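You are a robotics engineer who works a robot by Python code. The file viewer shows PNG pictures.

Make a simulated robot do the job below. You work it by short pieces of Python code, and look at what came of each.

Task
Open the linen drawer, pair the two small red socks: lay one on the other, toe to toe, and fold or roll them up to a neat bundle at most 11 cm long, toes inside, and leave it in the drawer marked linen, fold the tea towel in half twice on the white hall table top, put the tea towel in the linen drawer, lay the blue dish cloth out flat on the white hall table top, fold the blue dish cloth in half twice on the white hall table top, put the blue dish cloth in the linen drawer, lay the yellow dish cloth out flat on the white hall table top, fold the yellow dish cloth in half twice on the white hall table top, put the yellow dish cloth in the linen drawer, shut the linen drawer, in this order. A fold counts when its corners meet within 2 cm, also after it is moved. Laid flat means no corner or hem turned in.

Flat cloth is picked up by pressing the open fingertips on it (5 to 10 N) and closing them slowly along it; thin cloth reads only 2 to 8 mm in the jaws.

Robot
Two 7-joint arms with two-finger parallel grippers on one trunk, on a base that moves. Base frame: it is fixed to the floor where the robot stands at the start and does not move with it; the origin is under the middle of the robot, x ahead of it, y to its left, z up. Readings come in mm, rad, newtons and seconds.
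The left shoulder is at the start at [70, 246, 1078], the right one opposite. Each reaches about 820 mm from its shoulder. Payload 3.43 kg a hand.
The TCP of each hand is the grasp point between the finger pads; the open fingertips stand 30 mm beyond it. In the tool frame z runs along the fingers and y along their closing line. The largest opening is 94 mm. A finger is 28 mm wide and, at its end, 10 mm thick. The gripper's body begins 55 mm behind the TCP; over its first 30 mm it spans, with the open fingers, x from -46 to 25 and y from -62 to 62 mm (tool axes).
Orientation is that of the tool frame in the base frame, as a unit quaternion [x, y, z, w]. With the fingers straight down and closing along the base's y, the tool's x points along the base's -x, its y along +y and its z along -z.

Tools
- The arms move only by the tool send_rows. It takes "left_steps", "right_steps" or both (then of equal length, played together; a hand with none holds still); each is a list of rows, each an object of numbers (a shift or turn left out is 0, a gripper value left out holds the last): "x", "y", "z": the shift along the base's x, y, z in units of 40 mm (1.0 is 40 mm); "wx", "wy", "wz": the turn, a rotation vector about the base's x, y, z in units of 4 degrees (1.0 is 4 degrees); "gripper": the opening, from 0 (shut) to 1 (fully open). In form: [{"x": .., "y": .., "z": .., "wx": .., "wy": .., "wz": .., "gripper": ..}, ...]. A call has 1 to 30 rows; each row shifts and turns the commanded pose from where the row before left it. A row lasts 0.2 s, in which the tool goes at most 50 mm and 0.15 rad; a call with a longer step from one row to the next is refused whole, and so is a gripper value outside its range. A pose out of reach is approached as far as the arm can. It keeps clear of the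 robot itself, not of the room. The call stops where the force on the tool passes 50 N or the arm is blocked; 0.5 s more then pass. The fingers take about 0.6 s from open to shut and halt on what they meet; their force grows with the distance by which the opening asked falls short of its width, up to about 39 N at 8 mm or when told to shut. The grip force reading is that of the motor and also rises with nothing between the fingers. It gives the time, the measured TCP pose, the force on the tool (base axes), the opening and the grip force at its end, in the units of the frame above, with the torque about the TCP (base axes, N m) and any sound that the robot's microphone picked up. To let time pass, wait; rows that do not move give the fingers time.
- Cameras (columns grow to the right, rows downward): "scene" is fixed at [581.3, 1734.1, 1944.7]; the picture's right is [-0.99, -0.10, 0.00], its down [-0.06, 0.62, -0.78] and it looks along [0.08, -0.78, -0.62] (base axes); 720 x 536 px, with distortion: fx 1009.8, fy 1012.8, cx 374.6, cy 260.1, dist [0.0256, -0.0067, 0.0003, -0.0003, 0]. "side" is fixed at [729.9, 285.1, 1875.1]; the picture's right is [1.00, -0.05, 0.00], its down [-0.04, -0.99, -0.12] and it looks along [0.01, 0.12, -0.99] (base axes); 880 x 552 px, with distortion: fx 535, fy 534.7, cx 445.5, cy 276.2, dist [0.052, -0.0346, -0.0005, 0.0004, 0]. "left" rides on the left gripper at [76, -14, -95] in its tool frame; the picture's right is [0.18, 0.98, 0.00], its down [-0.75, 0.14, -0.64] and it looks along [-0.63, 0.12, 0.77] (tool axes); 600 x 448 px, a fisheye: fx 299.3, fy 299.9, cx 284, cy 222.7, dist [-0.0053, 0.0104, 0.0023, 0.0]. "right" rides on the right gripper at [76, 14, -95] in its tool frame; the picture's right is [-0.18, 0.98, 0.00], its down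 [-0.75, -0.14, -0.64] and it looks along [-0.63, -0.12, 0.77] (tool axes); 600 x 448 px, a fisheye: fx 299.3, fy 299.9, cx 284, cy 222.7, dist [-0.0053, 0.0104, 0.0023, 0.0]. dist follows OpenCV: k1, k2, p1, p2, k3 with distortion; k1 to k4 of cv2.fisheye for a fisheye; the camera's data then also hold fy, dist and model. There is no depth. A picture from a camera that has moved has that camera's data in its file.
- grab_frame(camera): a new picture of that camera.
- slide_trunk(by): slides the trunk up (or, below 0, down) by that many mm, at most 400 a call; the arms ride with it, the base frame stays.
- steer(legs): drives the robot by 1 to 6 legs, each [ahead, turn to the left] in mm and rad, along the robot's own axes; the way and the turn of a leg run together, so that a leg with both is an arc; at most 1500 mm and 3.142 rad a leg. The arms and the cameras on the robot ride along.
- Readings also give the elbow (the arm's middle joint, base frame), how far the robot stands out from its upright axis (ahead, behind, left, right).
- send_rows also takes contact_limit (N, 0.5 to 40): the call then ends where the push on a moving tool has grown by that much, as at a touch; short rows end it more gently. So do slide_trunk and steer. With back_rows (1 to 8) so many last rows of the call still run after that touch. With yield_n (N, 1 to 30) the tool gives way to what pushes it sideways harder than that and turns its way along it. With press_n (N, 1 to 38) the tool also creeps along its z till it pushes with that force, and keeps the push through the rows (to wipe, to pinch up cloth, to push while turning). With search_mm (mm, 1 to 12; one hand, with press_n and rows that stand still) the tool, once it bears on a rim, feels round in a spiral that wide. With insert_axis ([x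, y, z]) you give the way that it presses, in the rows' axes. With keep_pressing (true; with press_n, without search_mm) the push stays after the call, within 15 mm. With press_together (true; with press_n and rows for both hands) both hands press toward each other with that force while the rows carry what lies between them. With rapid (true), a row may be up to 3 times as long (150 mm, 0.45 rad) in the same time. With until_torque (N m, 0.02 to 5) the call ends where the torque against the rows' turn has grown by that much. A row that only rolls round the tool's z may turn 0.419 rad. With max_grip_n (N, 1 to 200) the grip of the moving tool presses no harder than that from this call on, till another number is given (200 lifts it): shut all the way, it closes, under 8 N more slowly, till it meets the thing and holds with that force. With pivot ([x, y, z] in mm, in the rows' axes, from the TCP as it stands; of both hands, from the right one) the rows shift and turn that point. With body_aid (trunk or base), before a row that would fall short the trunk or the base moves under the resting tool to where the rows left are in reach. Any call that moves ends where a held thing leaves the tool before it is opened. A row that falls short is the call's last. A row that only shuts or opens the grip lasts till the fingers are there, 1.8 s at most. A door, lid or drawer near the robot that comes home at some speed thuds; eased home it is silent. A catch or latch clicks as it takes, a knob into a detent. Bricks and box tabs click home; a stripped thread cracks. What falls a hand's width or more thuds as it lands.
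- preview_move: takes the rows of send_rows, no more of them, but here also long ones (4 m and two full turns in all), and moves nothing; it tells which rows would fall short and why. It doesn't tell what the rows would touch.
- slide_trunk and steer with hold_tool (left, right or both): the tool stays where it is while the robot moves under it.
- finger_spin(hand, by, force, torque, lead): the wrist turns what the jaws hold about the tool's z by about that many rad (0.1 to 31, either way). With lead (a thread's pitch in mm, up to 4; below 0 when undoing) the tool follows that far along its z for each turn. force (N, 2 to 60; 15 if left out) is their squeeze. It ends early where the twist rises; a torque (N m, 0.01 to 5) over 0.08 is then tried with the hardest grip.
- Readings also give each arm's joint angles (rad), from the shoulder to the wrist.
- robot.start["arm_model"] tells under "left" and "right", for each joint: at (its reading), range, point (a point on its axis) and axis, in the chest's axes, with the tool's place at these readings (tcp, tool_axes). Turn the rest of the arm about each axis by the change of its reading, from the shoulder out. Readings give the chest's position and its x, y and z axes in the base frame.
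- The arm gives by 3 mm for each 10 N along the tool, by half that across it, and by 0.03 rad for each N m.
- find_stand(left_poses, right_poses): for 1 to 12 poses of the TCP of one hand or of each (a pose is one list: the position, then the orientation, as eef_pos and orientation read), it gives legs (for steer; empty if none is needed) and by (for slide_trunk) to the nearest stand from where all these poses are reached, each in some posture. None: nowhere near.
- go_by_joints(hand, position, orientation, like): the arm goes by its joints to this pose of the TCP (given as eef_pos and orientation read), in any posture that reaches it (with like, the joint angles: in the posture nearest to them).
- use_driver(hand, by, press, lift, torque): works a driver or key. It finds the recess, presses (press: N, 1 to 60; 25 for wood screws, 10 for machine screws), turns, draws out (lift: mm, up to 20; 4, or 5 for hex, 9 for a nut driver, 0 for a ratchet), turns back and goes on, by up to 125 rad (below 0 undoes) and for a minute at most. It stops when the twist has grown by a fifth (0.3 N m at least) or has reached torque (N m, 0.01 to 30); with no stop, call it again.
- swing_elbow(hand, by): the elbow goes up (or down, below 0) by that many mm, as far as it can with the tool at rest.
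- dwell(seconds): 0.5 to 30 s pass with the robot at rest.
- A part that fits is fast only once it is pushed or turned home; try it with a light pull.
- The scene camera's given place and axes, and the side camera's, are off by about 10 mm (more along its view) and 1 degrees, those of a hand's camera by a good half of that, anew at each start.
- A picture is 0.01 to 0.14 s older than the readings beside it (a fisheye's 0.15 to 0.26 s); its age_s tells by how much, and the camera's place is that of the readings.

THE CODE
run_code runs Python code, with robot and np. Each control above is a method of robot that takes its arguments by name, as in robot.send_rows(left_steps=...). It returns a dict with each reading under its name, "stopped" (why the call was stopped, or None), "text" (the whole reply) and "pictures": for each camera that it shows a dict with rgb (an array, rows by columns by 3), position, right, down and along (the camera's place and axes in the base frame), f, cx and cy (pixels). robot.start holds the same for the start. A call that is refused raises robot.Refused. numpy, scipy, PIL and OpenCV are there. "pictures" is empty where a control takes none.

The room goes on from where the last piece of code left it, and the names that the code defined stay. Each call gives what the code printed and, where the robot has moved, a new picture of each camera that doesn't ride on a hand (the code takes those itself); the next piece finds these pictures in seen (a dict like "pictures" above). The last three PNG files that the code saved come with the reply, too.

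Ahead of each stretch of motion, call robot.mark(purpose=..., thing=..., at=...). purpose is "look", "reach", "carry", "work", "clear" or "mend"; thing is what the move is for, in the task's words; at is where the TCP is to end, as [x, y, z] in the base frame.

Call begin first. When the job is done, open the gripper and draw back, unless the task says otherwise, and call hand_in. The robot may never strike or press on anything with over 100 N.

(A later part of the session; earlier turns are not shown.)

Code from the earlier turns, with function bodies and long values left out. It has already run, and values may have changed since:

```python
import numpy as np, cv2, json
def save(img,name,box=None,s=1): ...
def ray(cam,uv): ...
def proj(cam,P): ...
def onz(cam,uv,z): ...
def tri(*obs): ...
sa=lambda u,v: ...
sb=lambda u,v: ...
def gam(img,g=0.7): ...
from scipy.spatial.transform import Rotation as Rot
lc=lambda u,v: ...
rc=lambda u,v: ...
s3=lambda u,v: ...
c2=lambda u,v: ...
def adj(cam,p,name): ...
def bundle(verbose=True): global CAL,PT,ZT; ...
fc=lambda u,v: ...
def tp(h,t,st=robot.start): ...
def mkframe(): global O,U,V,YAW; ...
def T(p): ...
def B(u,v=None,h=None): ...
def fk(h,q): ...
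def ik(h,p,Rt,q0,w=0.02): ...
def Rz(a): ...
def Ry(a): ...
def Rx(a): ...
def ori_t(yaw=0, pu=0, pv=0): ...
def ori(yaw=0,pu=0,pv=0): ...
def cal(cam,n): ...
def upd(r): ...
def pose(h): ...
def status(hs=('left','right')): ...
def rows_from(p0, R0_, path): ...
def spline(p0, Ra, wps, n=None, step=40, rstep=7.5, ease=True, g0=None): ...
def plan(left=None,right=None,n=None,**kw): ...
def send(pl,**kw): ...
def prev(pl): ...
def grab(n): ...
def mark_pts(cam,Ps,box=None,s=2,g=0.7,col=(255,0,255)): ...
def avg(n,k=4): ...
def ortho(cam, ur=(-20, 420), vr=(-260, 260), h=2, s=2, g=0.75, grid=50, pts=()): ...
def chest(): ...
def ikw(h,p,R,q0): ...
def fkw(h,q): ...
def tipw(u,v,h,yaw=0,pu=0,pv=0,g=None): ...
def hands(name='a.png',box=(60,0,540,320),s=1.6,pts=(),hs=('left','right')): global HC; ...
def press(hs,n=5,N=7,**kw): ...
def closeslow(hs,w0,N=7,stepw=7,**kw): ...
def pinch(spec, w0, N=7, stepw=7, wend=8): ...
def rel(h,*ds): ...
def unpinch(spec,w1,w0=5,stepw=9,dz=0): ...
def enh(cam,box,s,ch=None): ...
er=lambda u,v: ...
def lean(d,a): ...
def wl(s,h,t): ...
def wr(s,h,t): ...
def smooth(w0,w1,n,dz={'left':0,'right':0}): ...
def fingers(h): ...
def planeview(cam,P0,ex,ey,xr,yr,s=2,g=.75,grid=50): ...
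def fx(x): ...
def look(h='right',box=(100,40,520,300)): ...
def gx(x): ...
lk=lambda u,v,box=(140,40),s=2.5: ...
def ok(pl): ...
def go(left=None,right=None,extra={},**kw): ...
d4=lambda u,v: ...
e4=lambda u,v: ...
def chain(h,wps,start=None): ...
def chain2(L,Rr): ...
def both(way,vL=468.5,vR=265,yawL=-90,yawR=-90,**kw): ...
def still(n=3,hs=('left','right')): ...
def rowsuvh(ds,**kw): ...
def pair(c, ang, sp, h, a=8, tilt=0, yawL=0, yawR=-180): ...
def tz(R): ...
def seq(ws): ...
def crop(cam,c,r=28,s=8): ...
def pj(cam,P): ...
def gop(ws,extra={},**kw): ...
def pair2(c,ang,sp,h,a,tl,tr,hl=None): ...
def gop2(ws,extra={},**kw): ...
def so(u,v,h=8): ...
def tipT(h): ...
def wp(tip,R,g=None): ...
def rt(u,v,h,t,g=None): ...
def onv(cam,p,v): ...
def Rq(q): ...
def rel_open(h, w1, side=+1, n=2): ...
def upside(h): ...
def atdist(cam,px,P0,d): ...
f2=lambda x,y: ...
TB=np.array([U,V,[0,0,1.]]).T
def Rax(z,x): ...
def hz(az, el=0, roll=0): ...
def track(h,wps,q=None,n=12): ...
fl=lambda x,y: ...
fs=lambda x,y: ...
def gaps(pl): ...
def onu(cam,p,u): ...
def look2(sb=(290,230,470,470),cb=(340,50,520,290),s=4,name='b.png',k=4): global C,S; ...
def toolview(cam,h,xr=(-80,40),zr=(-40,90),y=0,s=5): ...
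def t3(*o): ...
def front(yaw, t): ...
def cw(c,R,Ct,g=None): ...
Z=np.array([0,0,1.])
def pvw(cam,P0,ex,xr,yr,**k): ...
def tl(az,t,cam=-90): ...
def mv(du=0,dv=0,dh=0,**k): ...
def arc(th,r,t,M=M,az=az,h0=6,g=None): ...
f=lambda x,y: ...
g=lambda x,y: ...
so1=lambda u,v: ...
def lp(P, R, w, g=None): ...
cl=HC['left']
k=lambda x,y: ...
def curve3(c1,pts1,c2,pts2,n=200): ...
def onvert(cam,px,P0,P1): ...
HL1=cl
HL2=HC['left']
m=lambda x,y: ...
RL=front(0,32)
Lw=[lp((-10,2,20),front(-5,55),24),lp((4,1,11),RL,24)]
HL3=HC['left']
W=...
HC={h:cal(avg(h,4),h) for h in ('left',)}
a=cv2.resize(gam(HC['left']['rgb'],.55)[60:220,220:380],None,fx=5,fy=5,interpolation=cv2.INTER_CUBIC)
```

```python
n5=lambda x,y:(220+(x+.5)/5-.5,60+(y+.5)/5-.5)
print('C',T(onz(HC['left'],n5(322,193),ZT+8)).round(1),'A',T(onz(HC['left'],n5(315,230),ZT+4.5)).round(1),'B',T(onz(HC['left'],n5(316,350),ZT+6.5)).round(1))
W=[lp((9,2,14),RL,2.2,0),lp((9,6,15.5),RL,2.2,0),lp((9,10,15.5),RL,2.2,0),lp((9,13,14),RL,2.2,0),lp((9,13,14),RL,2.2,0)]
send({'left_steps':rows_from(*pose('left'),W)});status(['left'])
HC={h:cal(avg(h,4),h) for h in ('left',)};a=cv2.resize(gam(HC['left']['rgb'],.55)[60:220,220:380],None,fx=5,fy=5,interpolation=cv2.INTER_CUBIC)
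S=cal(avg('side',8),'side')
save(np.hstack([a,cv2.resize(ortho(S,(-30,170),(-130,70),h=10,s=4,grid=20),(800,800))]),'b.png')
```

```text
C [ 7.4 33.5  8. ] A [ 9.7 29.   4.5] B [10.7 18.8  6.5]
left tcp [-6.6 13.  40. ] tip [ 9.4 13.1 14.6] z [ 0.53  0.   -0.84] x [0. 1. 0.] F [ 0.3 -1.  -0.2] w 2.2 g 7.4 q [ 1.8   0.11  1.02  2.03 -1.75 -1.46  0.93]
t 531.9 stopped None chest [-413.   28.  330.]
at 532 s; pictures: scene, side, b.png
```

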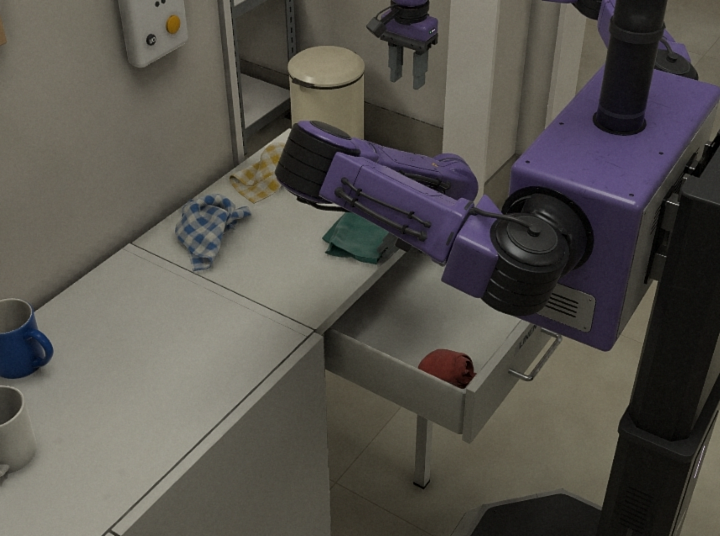

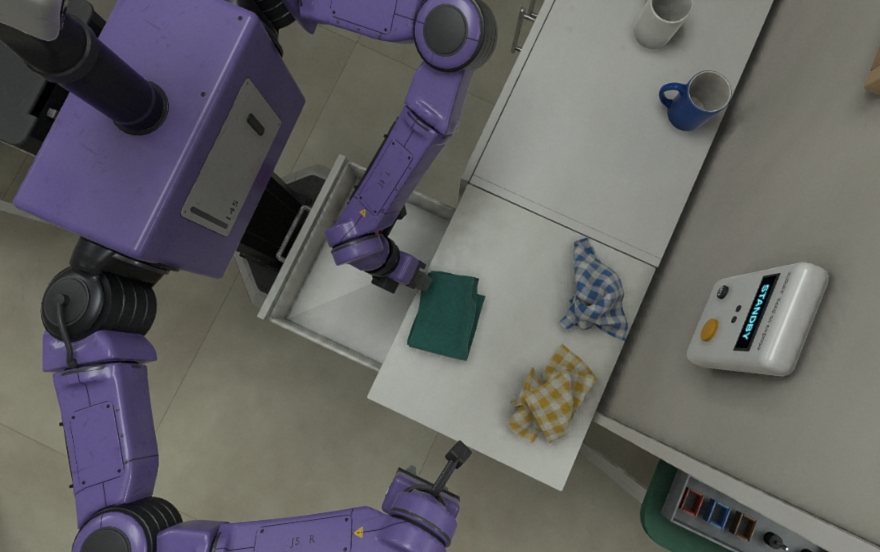

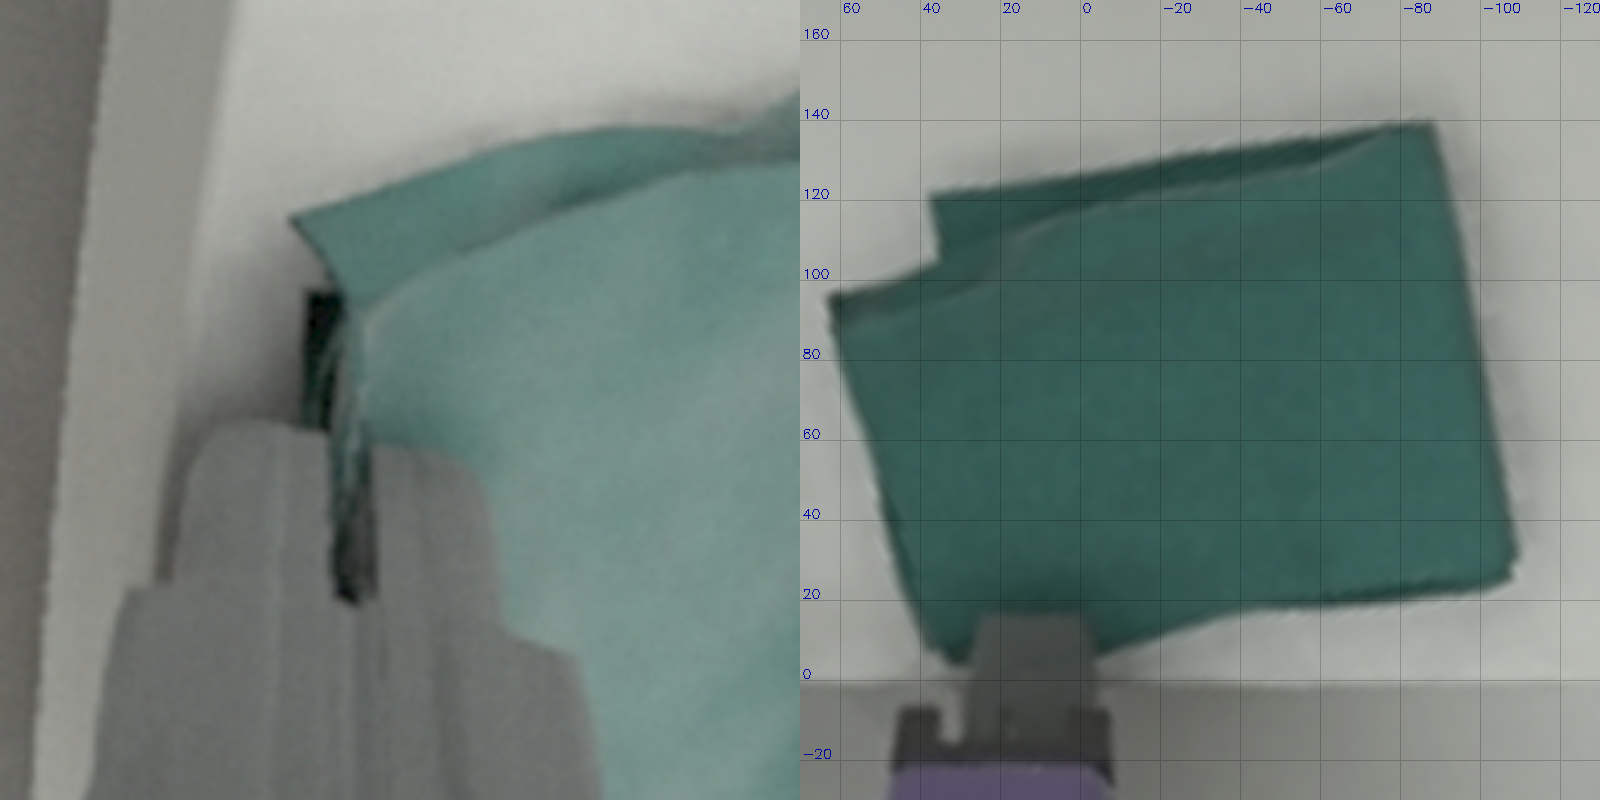

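```python
c=HC['left']
for h in (6,9,12): print(h,'C',T(onz(c,n5(290,217),ZT+h)).round(1))
print('A',T(onz(c,n5(305,290),ZT+4.5)).round(1))
HC={h:cal(avg(h,10),h) for h in ('left',)};C=cal(avg('scene',10),'scene')
save(np.hstack([enh(HC['left'],(265,90,315,170),11,1),cv2.resize(crop(C,pj(C,B(8,30,10)),20,12),(880,880))]),'a.png')
```

```text
6 C [ 5.9 42.9  6. ]
9 C [ 3.9 43.9  9. ]
12 C [ 1.9 45.  12. ]
A [ 9.7 35.6  4.5]
at 532 s; pictures: a.png
```

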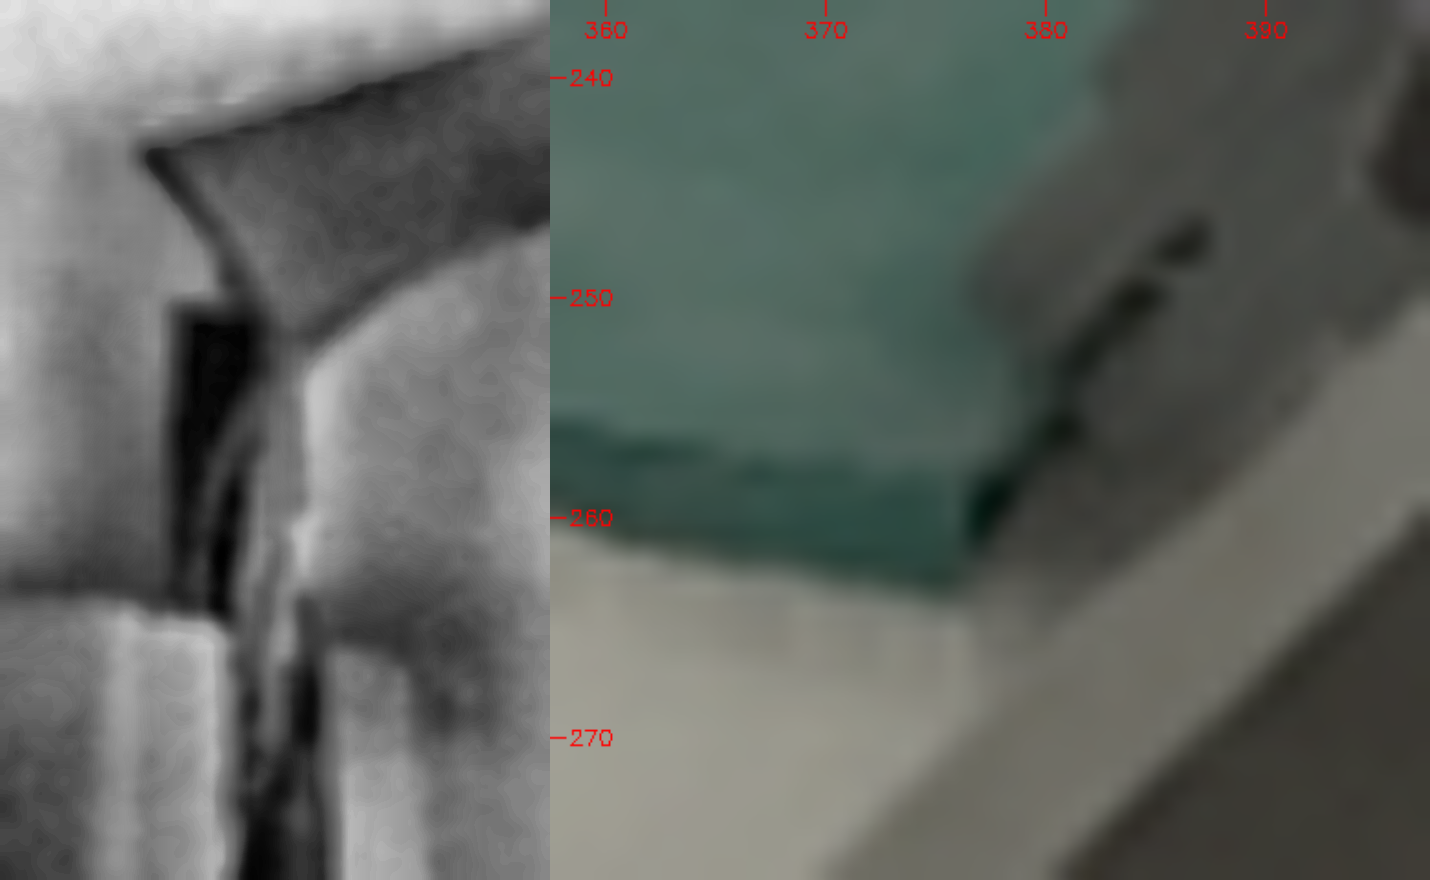

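```python
W=[lp((10,10,13),RL,2.2,0),lp((11,8.5,12.5),RL,2.2,0),lp((11,8.5,12.5),RL,12),lp((11,8.5,12.5),RL,22),lp((9,8.5,13),RL,22),lp((3,8.5,16),RL,22),lp((-6,8.5,22),RL,22),lp((-10,8.5,26),RL,22)]
robot.mark(purpose='clear',thing='tea towel',at=[float(x) for x in W[-1][0]])
send({'left_steps':rows_from(*pose('left'),W)});status(['left'])
HC={h:cal(avg(h,8),h) for h in ('left',)};HL4=HC['left'];C=cal(avg('scene',10),'scene');S=cal(avg('side',8),'side')
save(np.hstack([crop(HL4,pj(HL4,B(10,30,10)),35,12),cv2.resize(crop(C,pj(C,B(8,30,10)),20,12),(840,840))]),'a.png')
save(ortho(S,(-30,170),(-130,80),h=10,s=4,grid=20),'b.png')
```

```text
left tcp [-15.8   8.8  57.6] tip [ 0.   8.8 32.1] z [ 0.53 -0.   -0.85] x [ 0.  1. -0.] F [ 0.3 -0.2 -0.5] w 21.6 g 0.1 q [ 1.83  0.11  1.06  2.06 -1.7  -1.48  0.94]
t 534.0 stopped None chest [-413.   28.  330.]
at 534 s; pictures: scene, side, a.png, b.png
```

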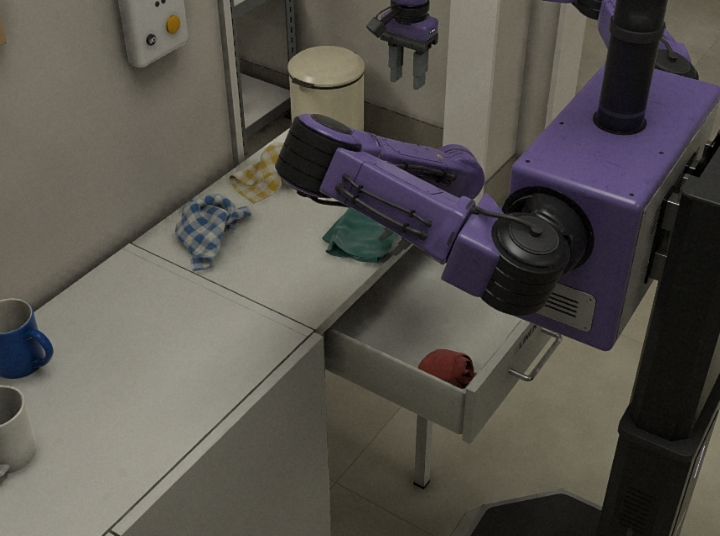

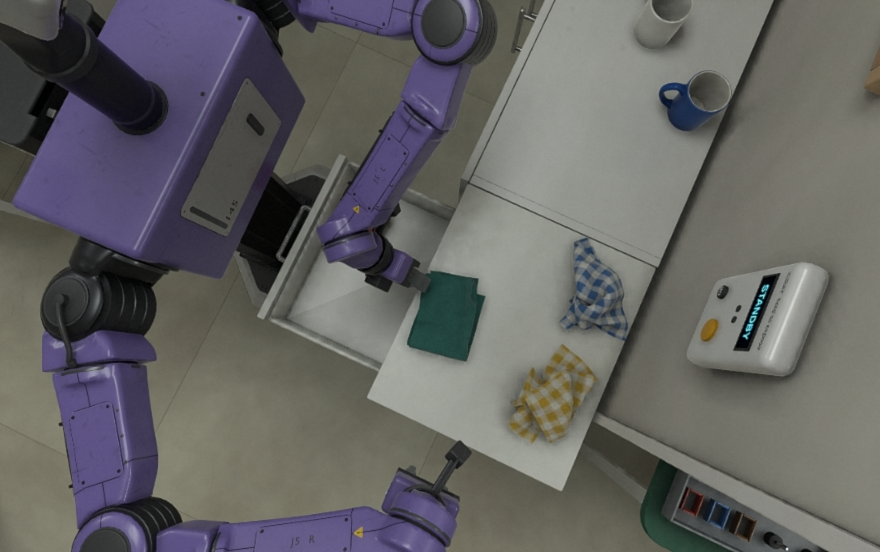

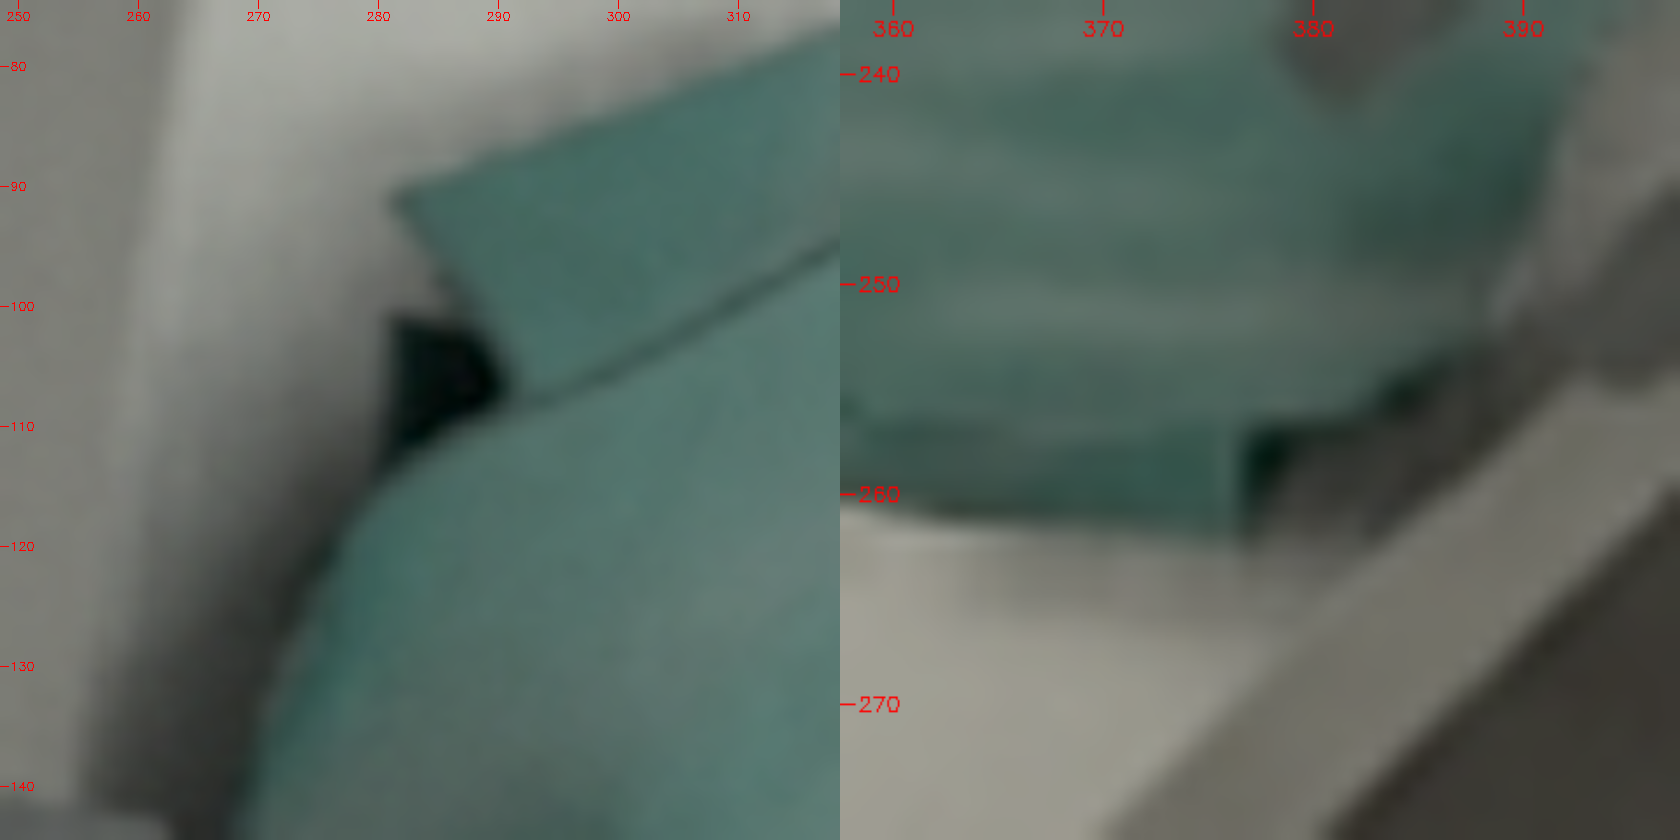

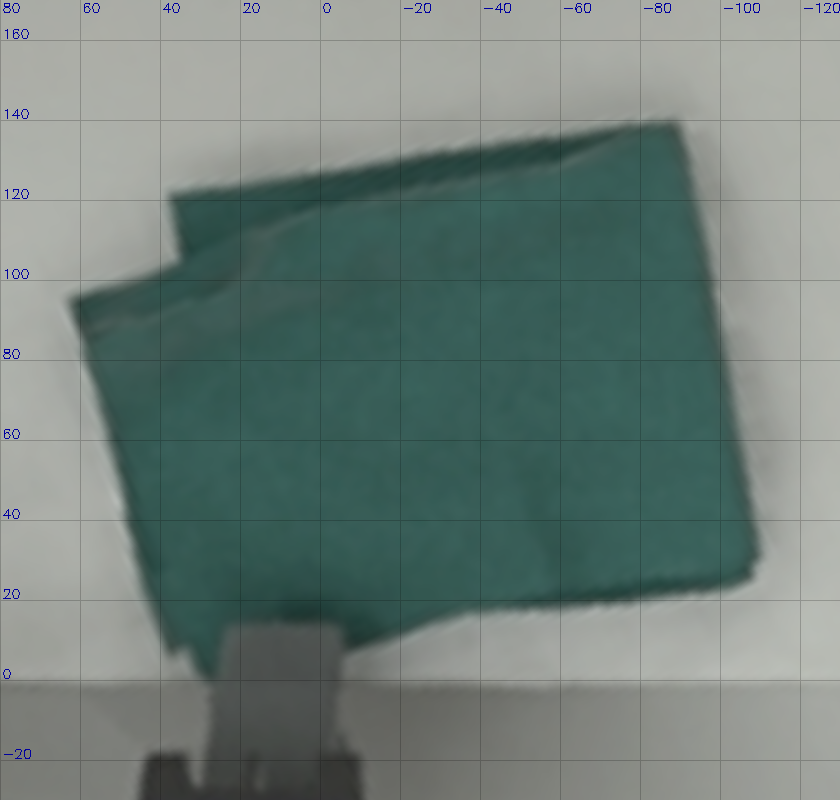

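```python
print('C',t3((HL4,(280.7,91)),(C,(376.5,262.3)),(S,pj(S,B(6,38,10)))),'A',T(onz(HL4,(281,100.7),ZT+4.5)).round(1))
print('D ch1',t3((HL4,(279,116)),(C,(383,256))),'ch2',t3((HL4,(270,135)),(C,(388,252))))
save(np.hstack([crop(HL4,(280,135),45,9),cv2.resize(enh(HL4,(235,90,325,180),9,1),(810,810))]),'a.png')
```

```text
C (array([ 6.5, 38.8,  7.4]), array([0.9, 0.6, 0.9])) A [10.6 32.9  4.5]
D ch1 (array([-0.5, 31.4, 19.7]), array([1.1, 1.1])) ch2 (array([-7.6, 26.1, 27.5]), array([0.5, 0.5]))
at 534 s; pictures: a.png
```

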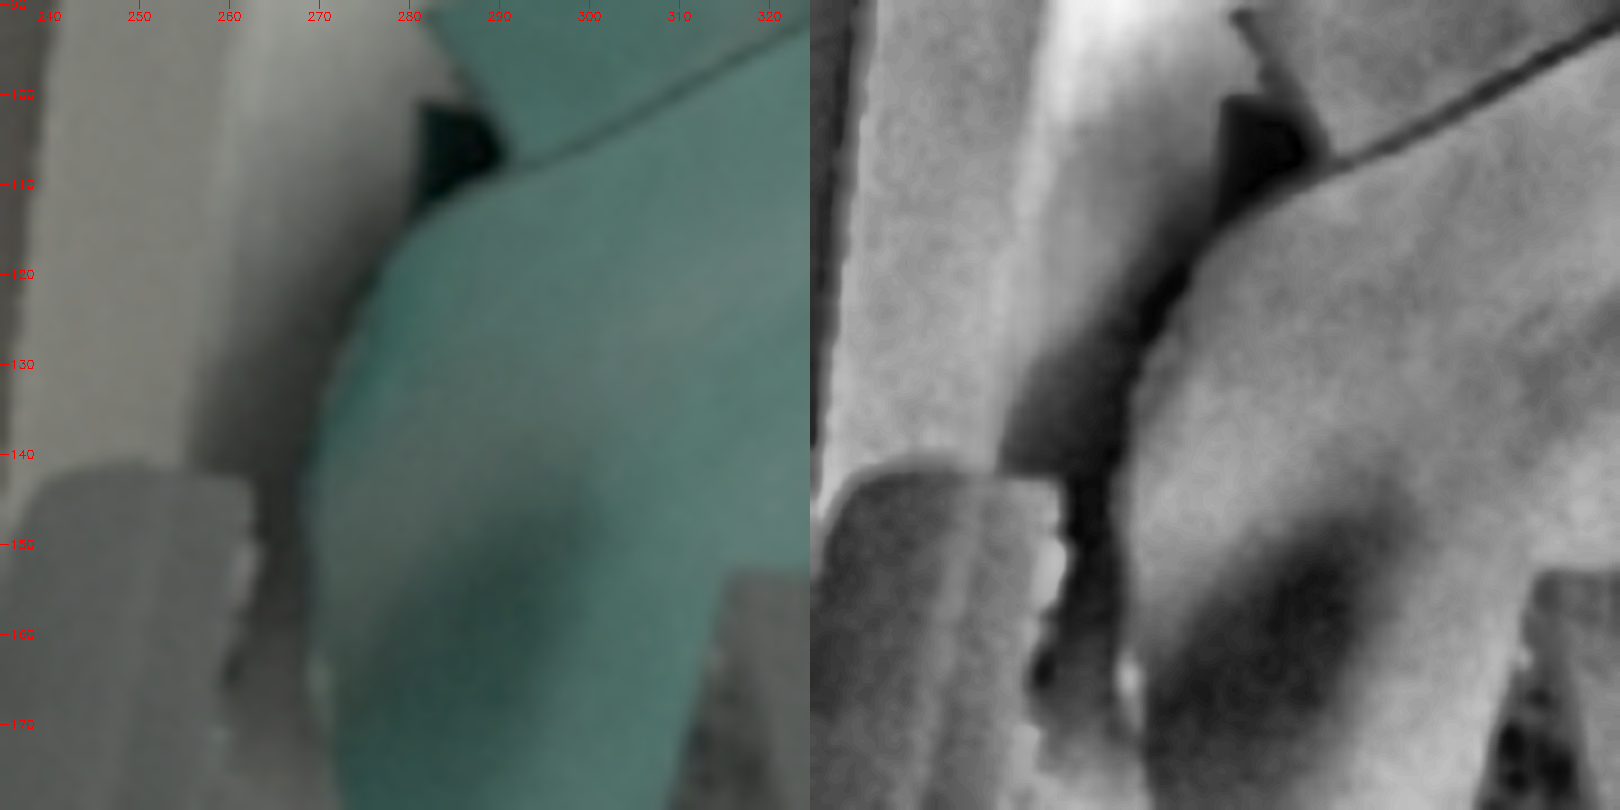

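```python
RL=front(14,30)
Lw=[wp((30,25,52),front(6,31),8),wp((68,42,50),RL,0),wp((79,45,31),RL,0),wp((86,47,19),RL,0),wp((90,48,14),RL,0)]
robot.mark(purpose='work',thing='tea towel',at=[float(x) for x in Lw[-1][0]])
go(left=Lw,step=16)
press(['left'],n=4,N=5,insert_axis=[0,0,-1]);status(['left'])
RL2=front(0,70)
Lw=[wp((84,46,36),RL,0),wp((30,25,55),front(6,50),24),lp((-14,12,14),RL2,40)]
robot.mark(purpose='reach',thing='tea towel',at=[float(x) for x in Lw[-1][0]])
go(left=Lw);status(['left'])
HC={h:cal(avg(h,8),h) for h in ('left',)};HL5=HC['left'];C=cal(avg('scene',10),'scene');S=cal(avg('side',8),'side')
save(gam(HL5['rgb'],.55),'a.png',(170,0,400,230),4.5)
save(ortho(S,(-30,170),(-130,80),h=10,s=4,grid=20),'b.png')
```

```text
left tcp [74.8 44.7 37.2] tip [89.3 48.4 11.2] z [ 0.49  0.13 -0.87] x [-0.25  0.97  0.  ] F [0.4 0.5 3.6] w 0.0 g 30.0 q [ 1.77  0.16  1.02  1.78 -1.62 -1.42  0.84]
t 537.2 stopped None chest [-414.   28.  329.]
left tcp [-35.1  11.8  41.8] tip [-7.  11.7 31.4] z [ 0.94 -0.   -0.35] x [ 0.  1. -0.] F [2.6 0.3 0.4] w 40.0 g 0.1 q [ 1.74 -0.26  0.78  2.07 -1.83 -2.23  1.83]
t 539.6 stopped None chest [-413.   28.  327.]
at 540 s; pictures: scene, side, a.png, b.png
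```

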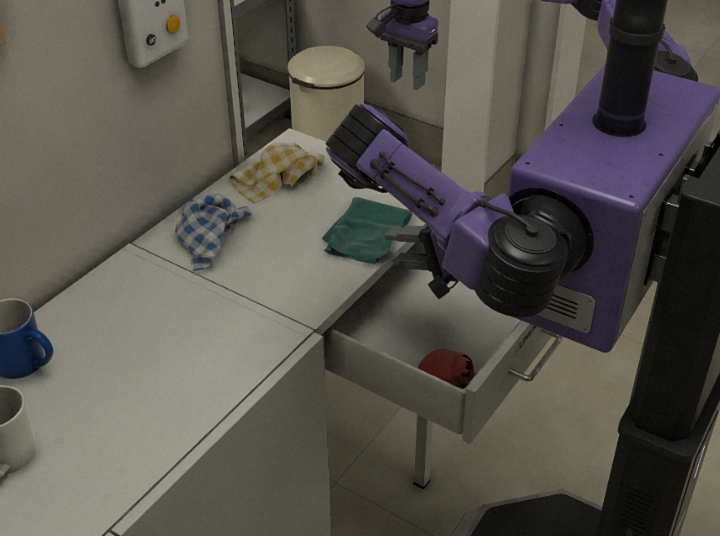

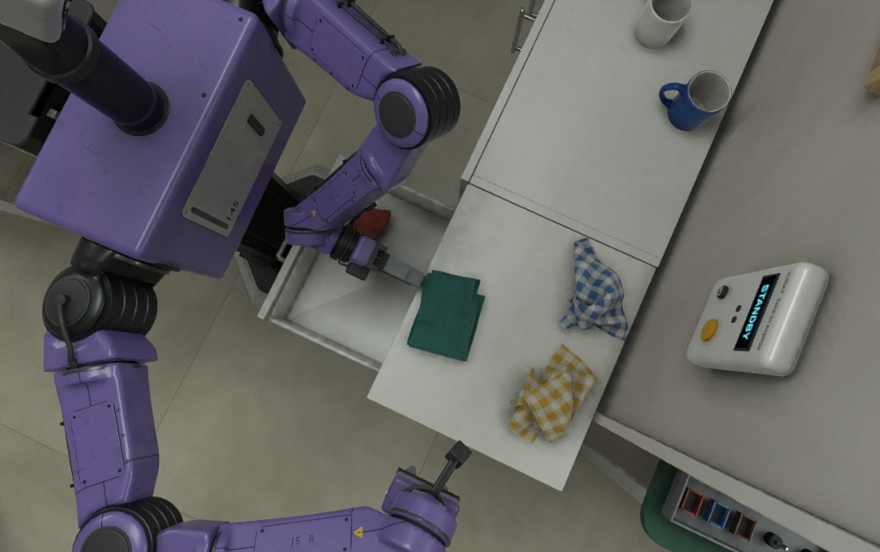

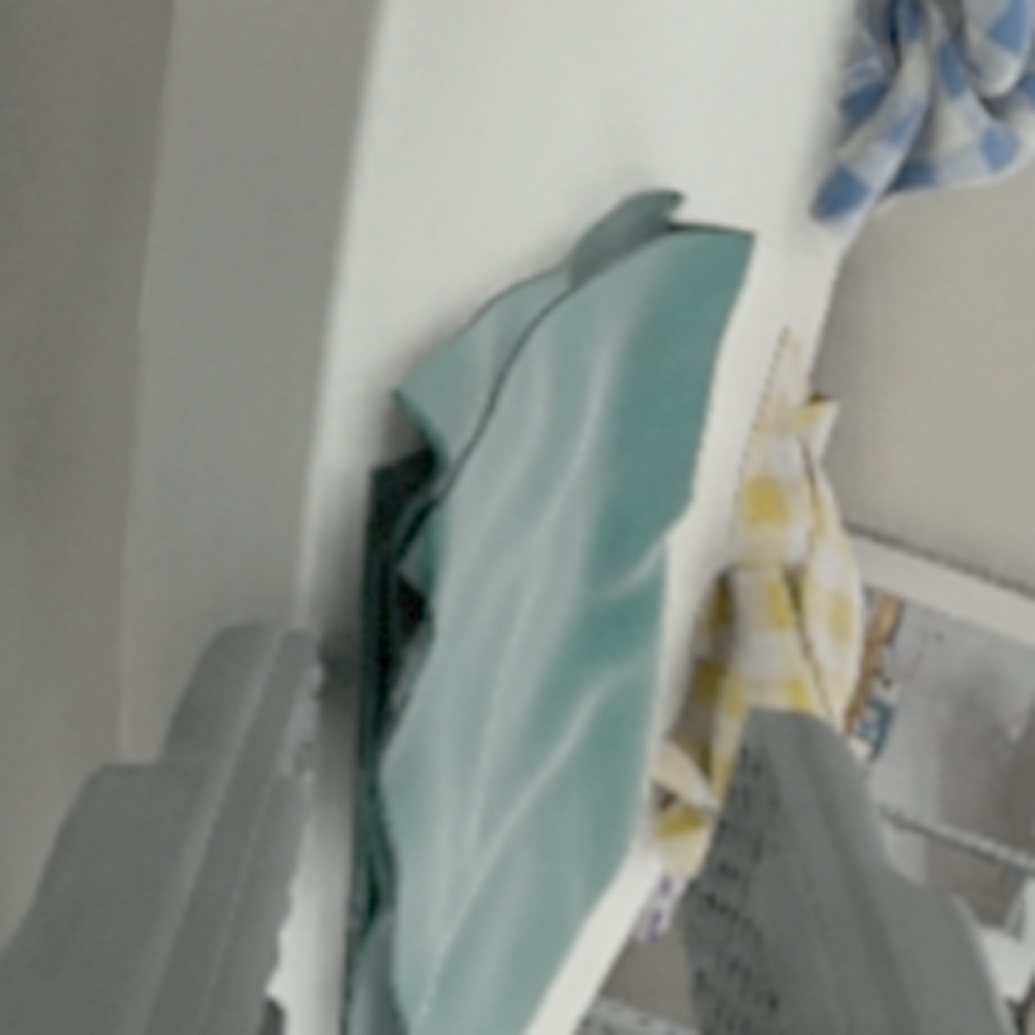

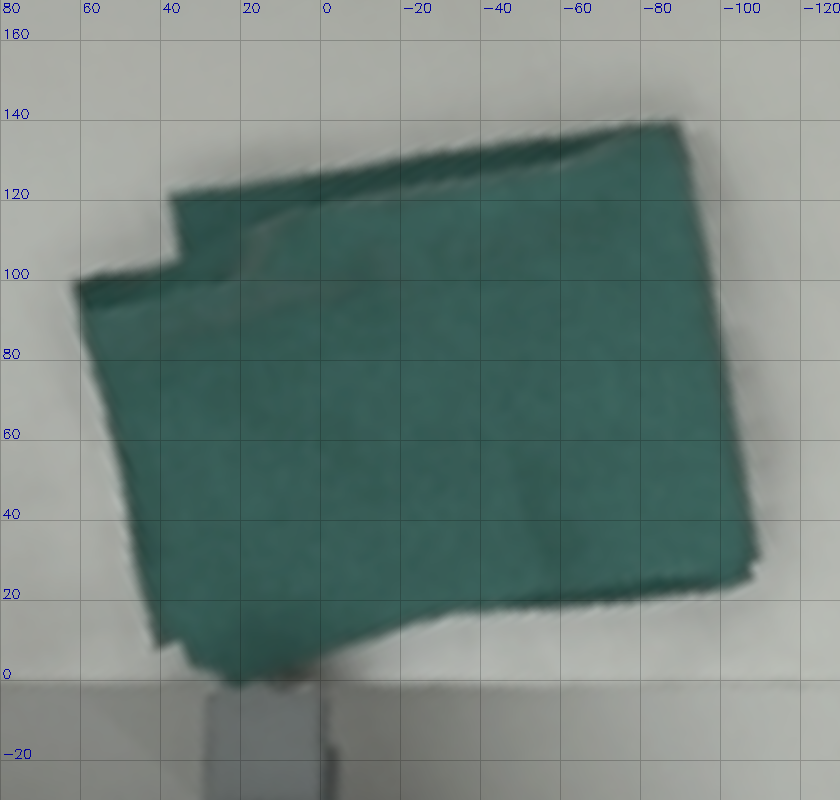

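```python
q=lambda x,y:(170+(x+.5)/4.5-.5,(y+.5)/4.5-.5)
print('C',t3((HL5,q(392,392)),(S,pj(S,B(7.5,41,10)))),'A',T(onz(HL5,q(370,470),ZT+4.5)).round(1))
for h in (8,11,14,17): print('D',T(onz(HL5,q(398,568),ZT+h)).round(1))
print('crest',t3((HL5,q(757,234)),(S,pj(S,B(93,60,10)))))
save(np.hstack([cv2.resize(enh(HL5,(235,80,295,170),10,1),(600,900)),cv2.resize(crop(C,pj(C,B(8,30,10)),18,12),(900,900))]),'a.png')
```

```text
C (array([ 7.4, 42. ,  6.6]), array([0.7, 0.7])) A [ 9.7 33.   4.5]
D [13.1 21.5  8. ]
D [ 5.6 24.6 11. ]
D [-1.8 27.8 14. ]
D [-9.2 31.  17. ]
crest (array([93. , 58.9, 24.1]), array([0.6, 0.6]))
at 540 s; pictures: a.png
```

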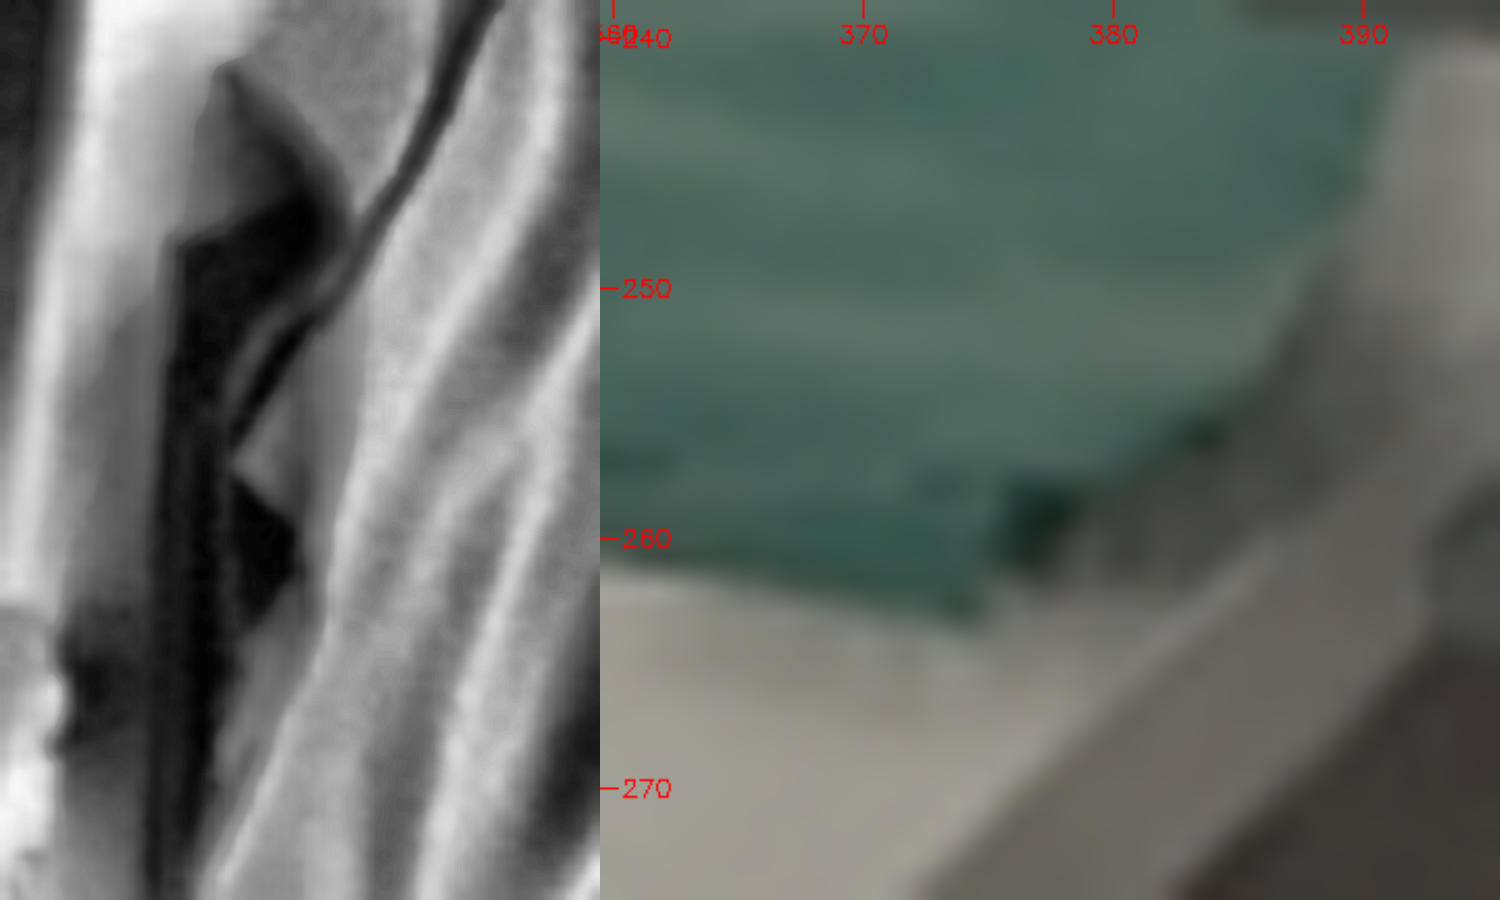

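```python
RL=front(0,8)
Lw=[wp((-5,45,45),front(0,42),14),wp((9,64,22),front(0,14),0),wp((10,63,5.6),RL,0)]
robot.mark(purpose='mend',thing='tea towel',at=[float(x) for x in wp((10,43,5.6),RL)[0]])
go(left=Lw)
send({'left_steps':[mv(0,-4),mv(0,-5),mv(0,-5),mv(0,-4),mv(0,-2),{}]});status(['left'])
HC={h:cal(avg(h,4),h) for h in ('left',)}
Lw=[wp((9,60,10),RL,0),wp((-6,52,42),front(0,40),22),lp((-14,12,14),RL2,40)]
go(left=Lw);status(['left'])
HC={h:cal(avg(h,8),h) for h in ('left',)};HL5=HC['left'];C=cal(avg('scene',10),'scene');S=cal(avg('side',8),'side')
save(np.hstack([cv2.resize(enh(HL5,(235,70,295,160),10,1),(600,900)),cv2.resize(crop(C,pj(C,B(8,30,10)),18,12),(900,900))]),'a.png')
save(ortho(S,(-30,170),(-130,80),h=10,s=4,grid=20),'b.png')
```

```text
left tcp [ 5.8 43.9 35.4] tip [10.1 43.9  5.7] z [ 0.14  0.   -0.99] x [-0.  1.  0.] F [-0.1 -0.3 -0.9] w 0.0 g 30.6 q [ 1.75  0.28  1.1   1.88 -1.31 -1.31  0.38]
t 543.4 stopped None chest [-413.   28.  330.]
left tcp [-35.5  11.4  43.5] tip [-7.3 11.4 33.1] z [ 0.94  0.   -0.35] x [-0.  1.  0.] F [2.8 1.  0.5] w 40.0 g 0.1 q [ 1.71 -0.22  0.8   2.07 -1.84 -2.26  1.82]
t 545.9 stopped None chest [-413.   28.  328.]
at 546 s; pictures: scene, side, a.png, b.png
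```

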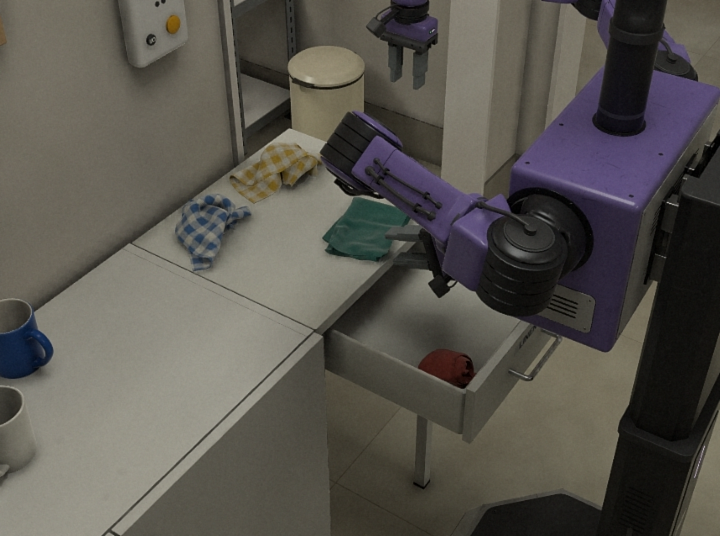

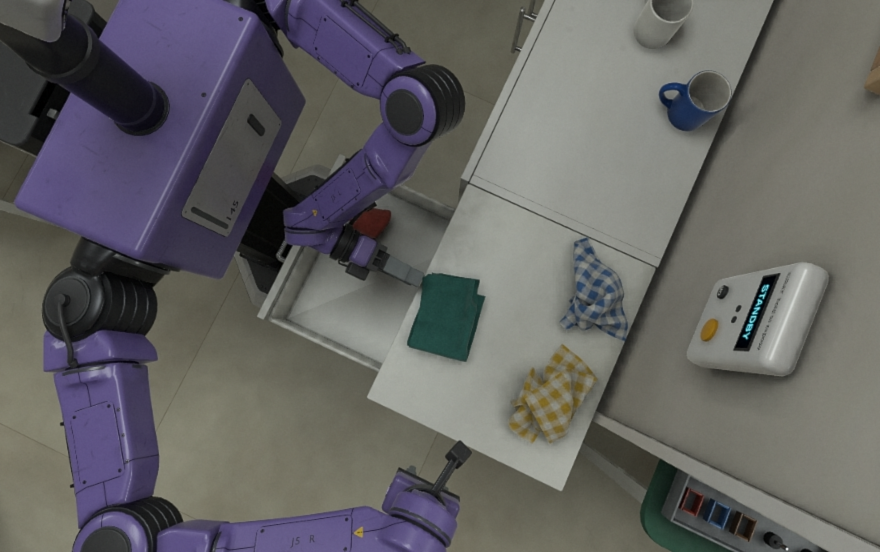

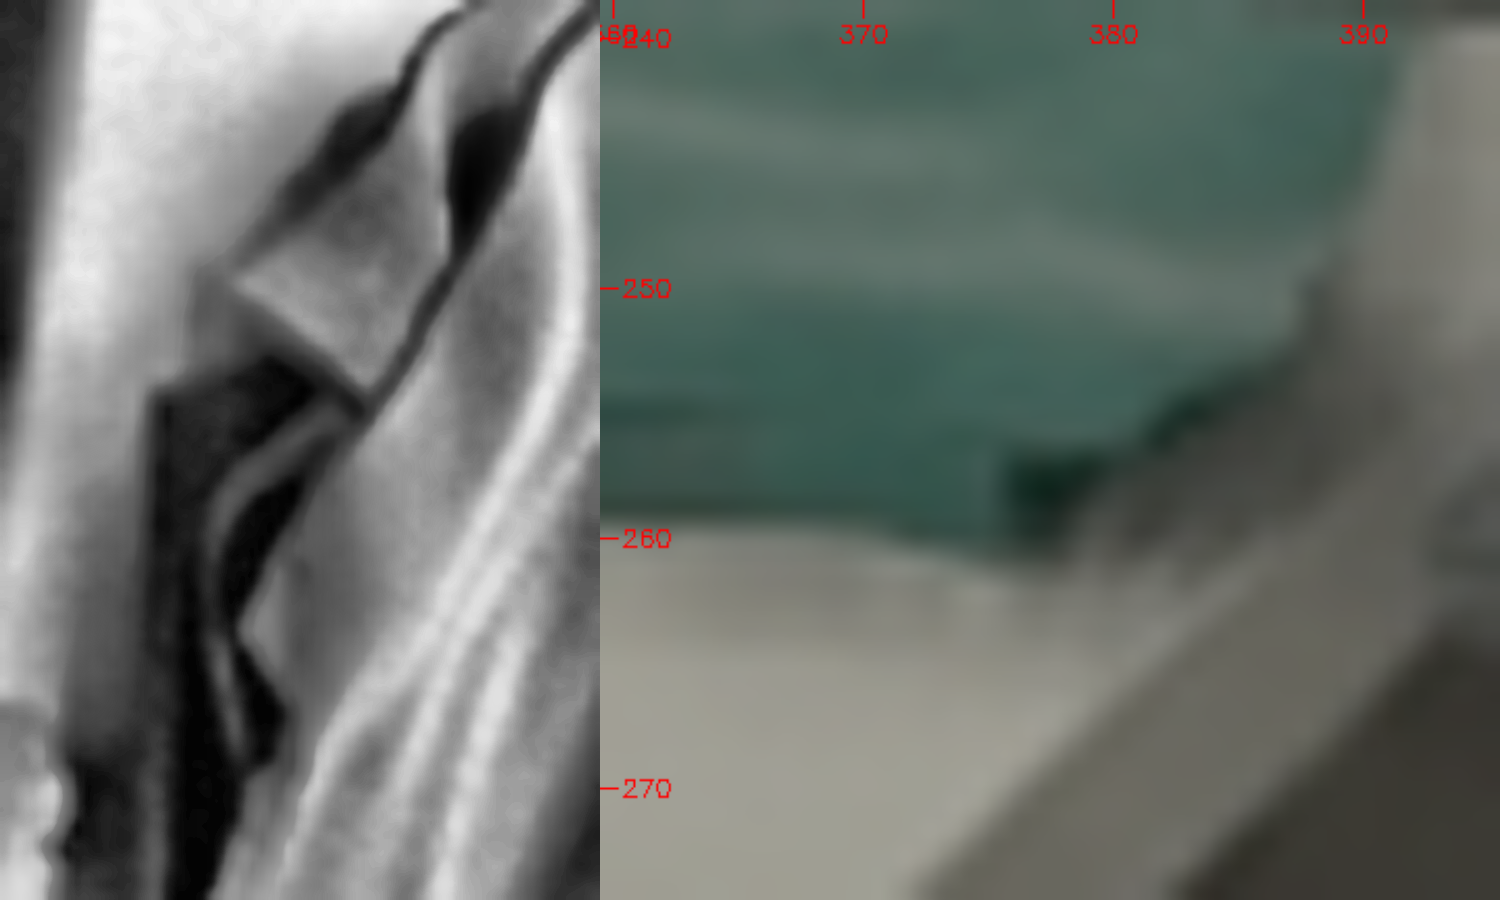

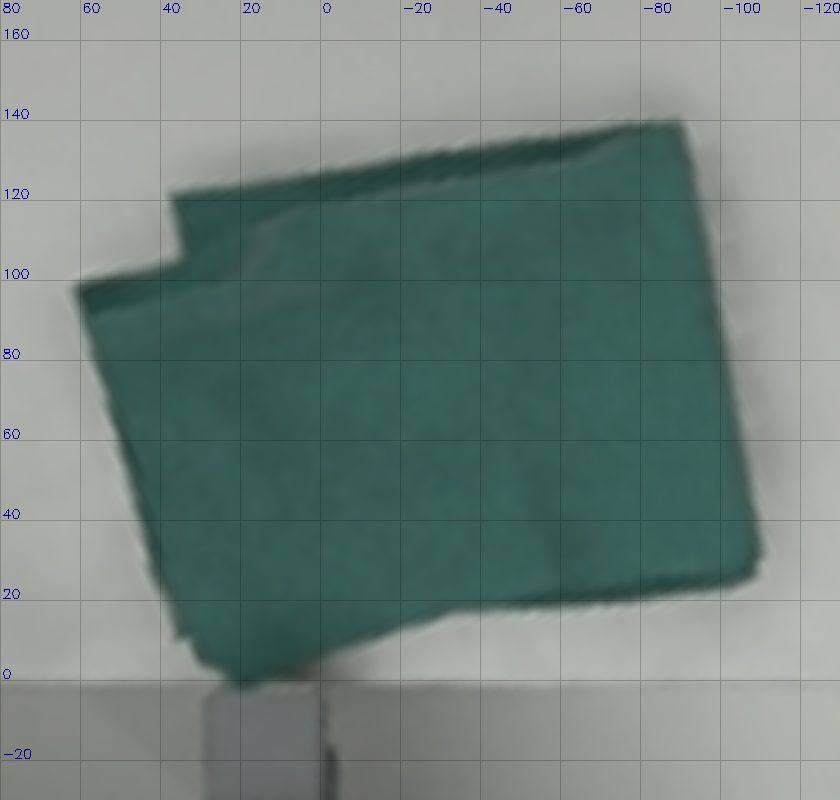

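```python
e10=lambda x,y:(235+(x+.5)/10-.5,70+(y+.5)/10-.5)
print('C',t3((HL5,e10(232,282)),(C,(376,260.8))),'A',T(onz(HL5,e10(150,395),ZT+4.5)).round(1),'D',[T(onz(HL5,e10(238,632),ZT+h)).round(1) for h in (11,13)])
def fr(h,t,spl=12):
    # front grip: fingers toward +u, t deg from the vertical, splayed inward, camera outward
    s=1 if h=='left' else -1
    R0=hz(-s*spl,20,-s*90)
    return Rot.from_rotvec(np.radians(70-t)*V).as_matrix()@R0
def up(P,R,w,g=None):
    # pose from the tip of the upper finger's pad
    y=R[:,1]*(1 if R[:,1]@(Z+0.5*U)>0 else -1);return (B(*P)-y*w/2-30*R[:,2],R,w if g is None else g)
print((TB.T@fr('left',30))[:,2],(TB.T@fr('right',70))[:,[0,2]].T)
vL,vR=-5,-95
Lw=[up((0,0,32),fr('left',70),66),up((36,vL,22),fr('left',70),66)]
Rw=[wp((90,-250,150),ori(-170,10,5),50),wp((10,-160,110),hz(30,55,60),60),up((0,-105,40),fr('right',70),66),up((46,vR,22),fr('right',70),66)]
track('right',Rw)
tr=[(-3,9,70,0),(-8,45,45,0),(-20,80,25,-5),(-38,85,15,-12),(-36,20,22,-22),(-38,-36,30,-28),(-62,-43,30,-28),(-86,-62,30,-28),(-102,-90,30,-28),(-108,-112,30,-28)]
L2=[wp((u,vL+dv,h),fr('left',t)) for u,h,t,dv in tr];R2=[wp((u,vR+dv,h),fr('right',t)) for u,h,t,dv in tr]
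print(chain2([Lw[0]]*3+Lw[1:]+L2,Rw+R2))
```

```text
C (array([ 8.6, 37.3,  8.8]), array([0.7, 0.7])) A [11.8 29.1  4.5] D [array([11.7, 18.1, 11. ]), array([ 6.7, 20.3, 13. ])]
[ 0.48 -0.2  -0.85] [[ 0.21 -0.98  0.  ]
 [ 0.92  0.2  -0.34]]
[1.91 1.25 1.3  1.99 1.13 1.67 0.08] (np.float64(7.307354901423199e-06),)
[0.44 1.44 2.57 2.51 0.75 1.27 1.28] (np.float64(1.130144083360797),)
[-0.    1.09  2.04  2.42 -1.19  1.24  2.81] (np.float64(3.51191820372791e-05),)
[ 0.34  1.03  1.81  2.27 -1.08  1.26  2.87] (np.float64(2.9116137255671832e-05),)
right hand would fall short: row 2, 3, 4, 5, 6, 7, 8, 9, 10 (row 2: joint 4 at its end (1 is at the shoulder); short by 13.0 mm and 0.07 rad; another posture of the arm reaches the last pose; with body_aid the robot looks for a place from which the rows are in reach)
at 546 s; pictures: scene, side
```

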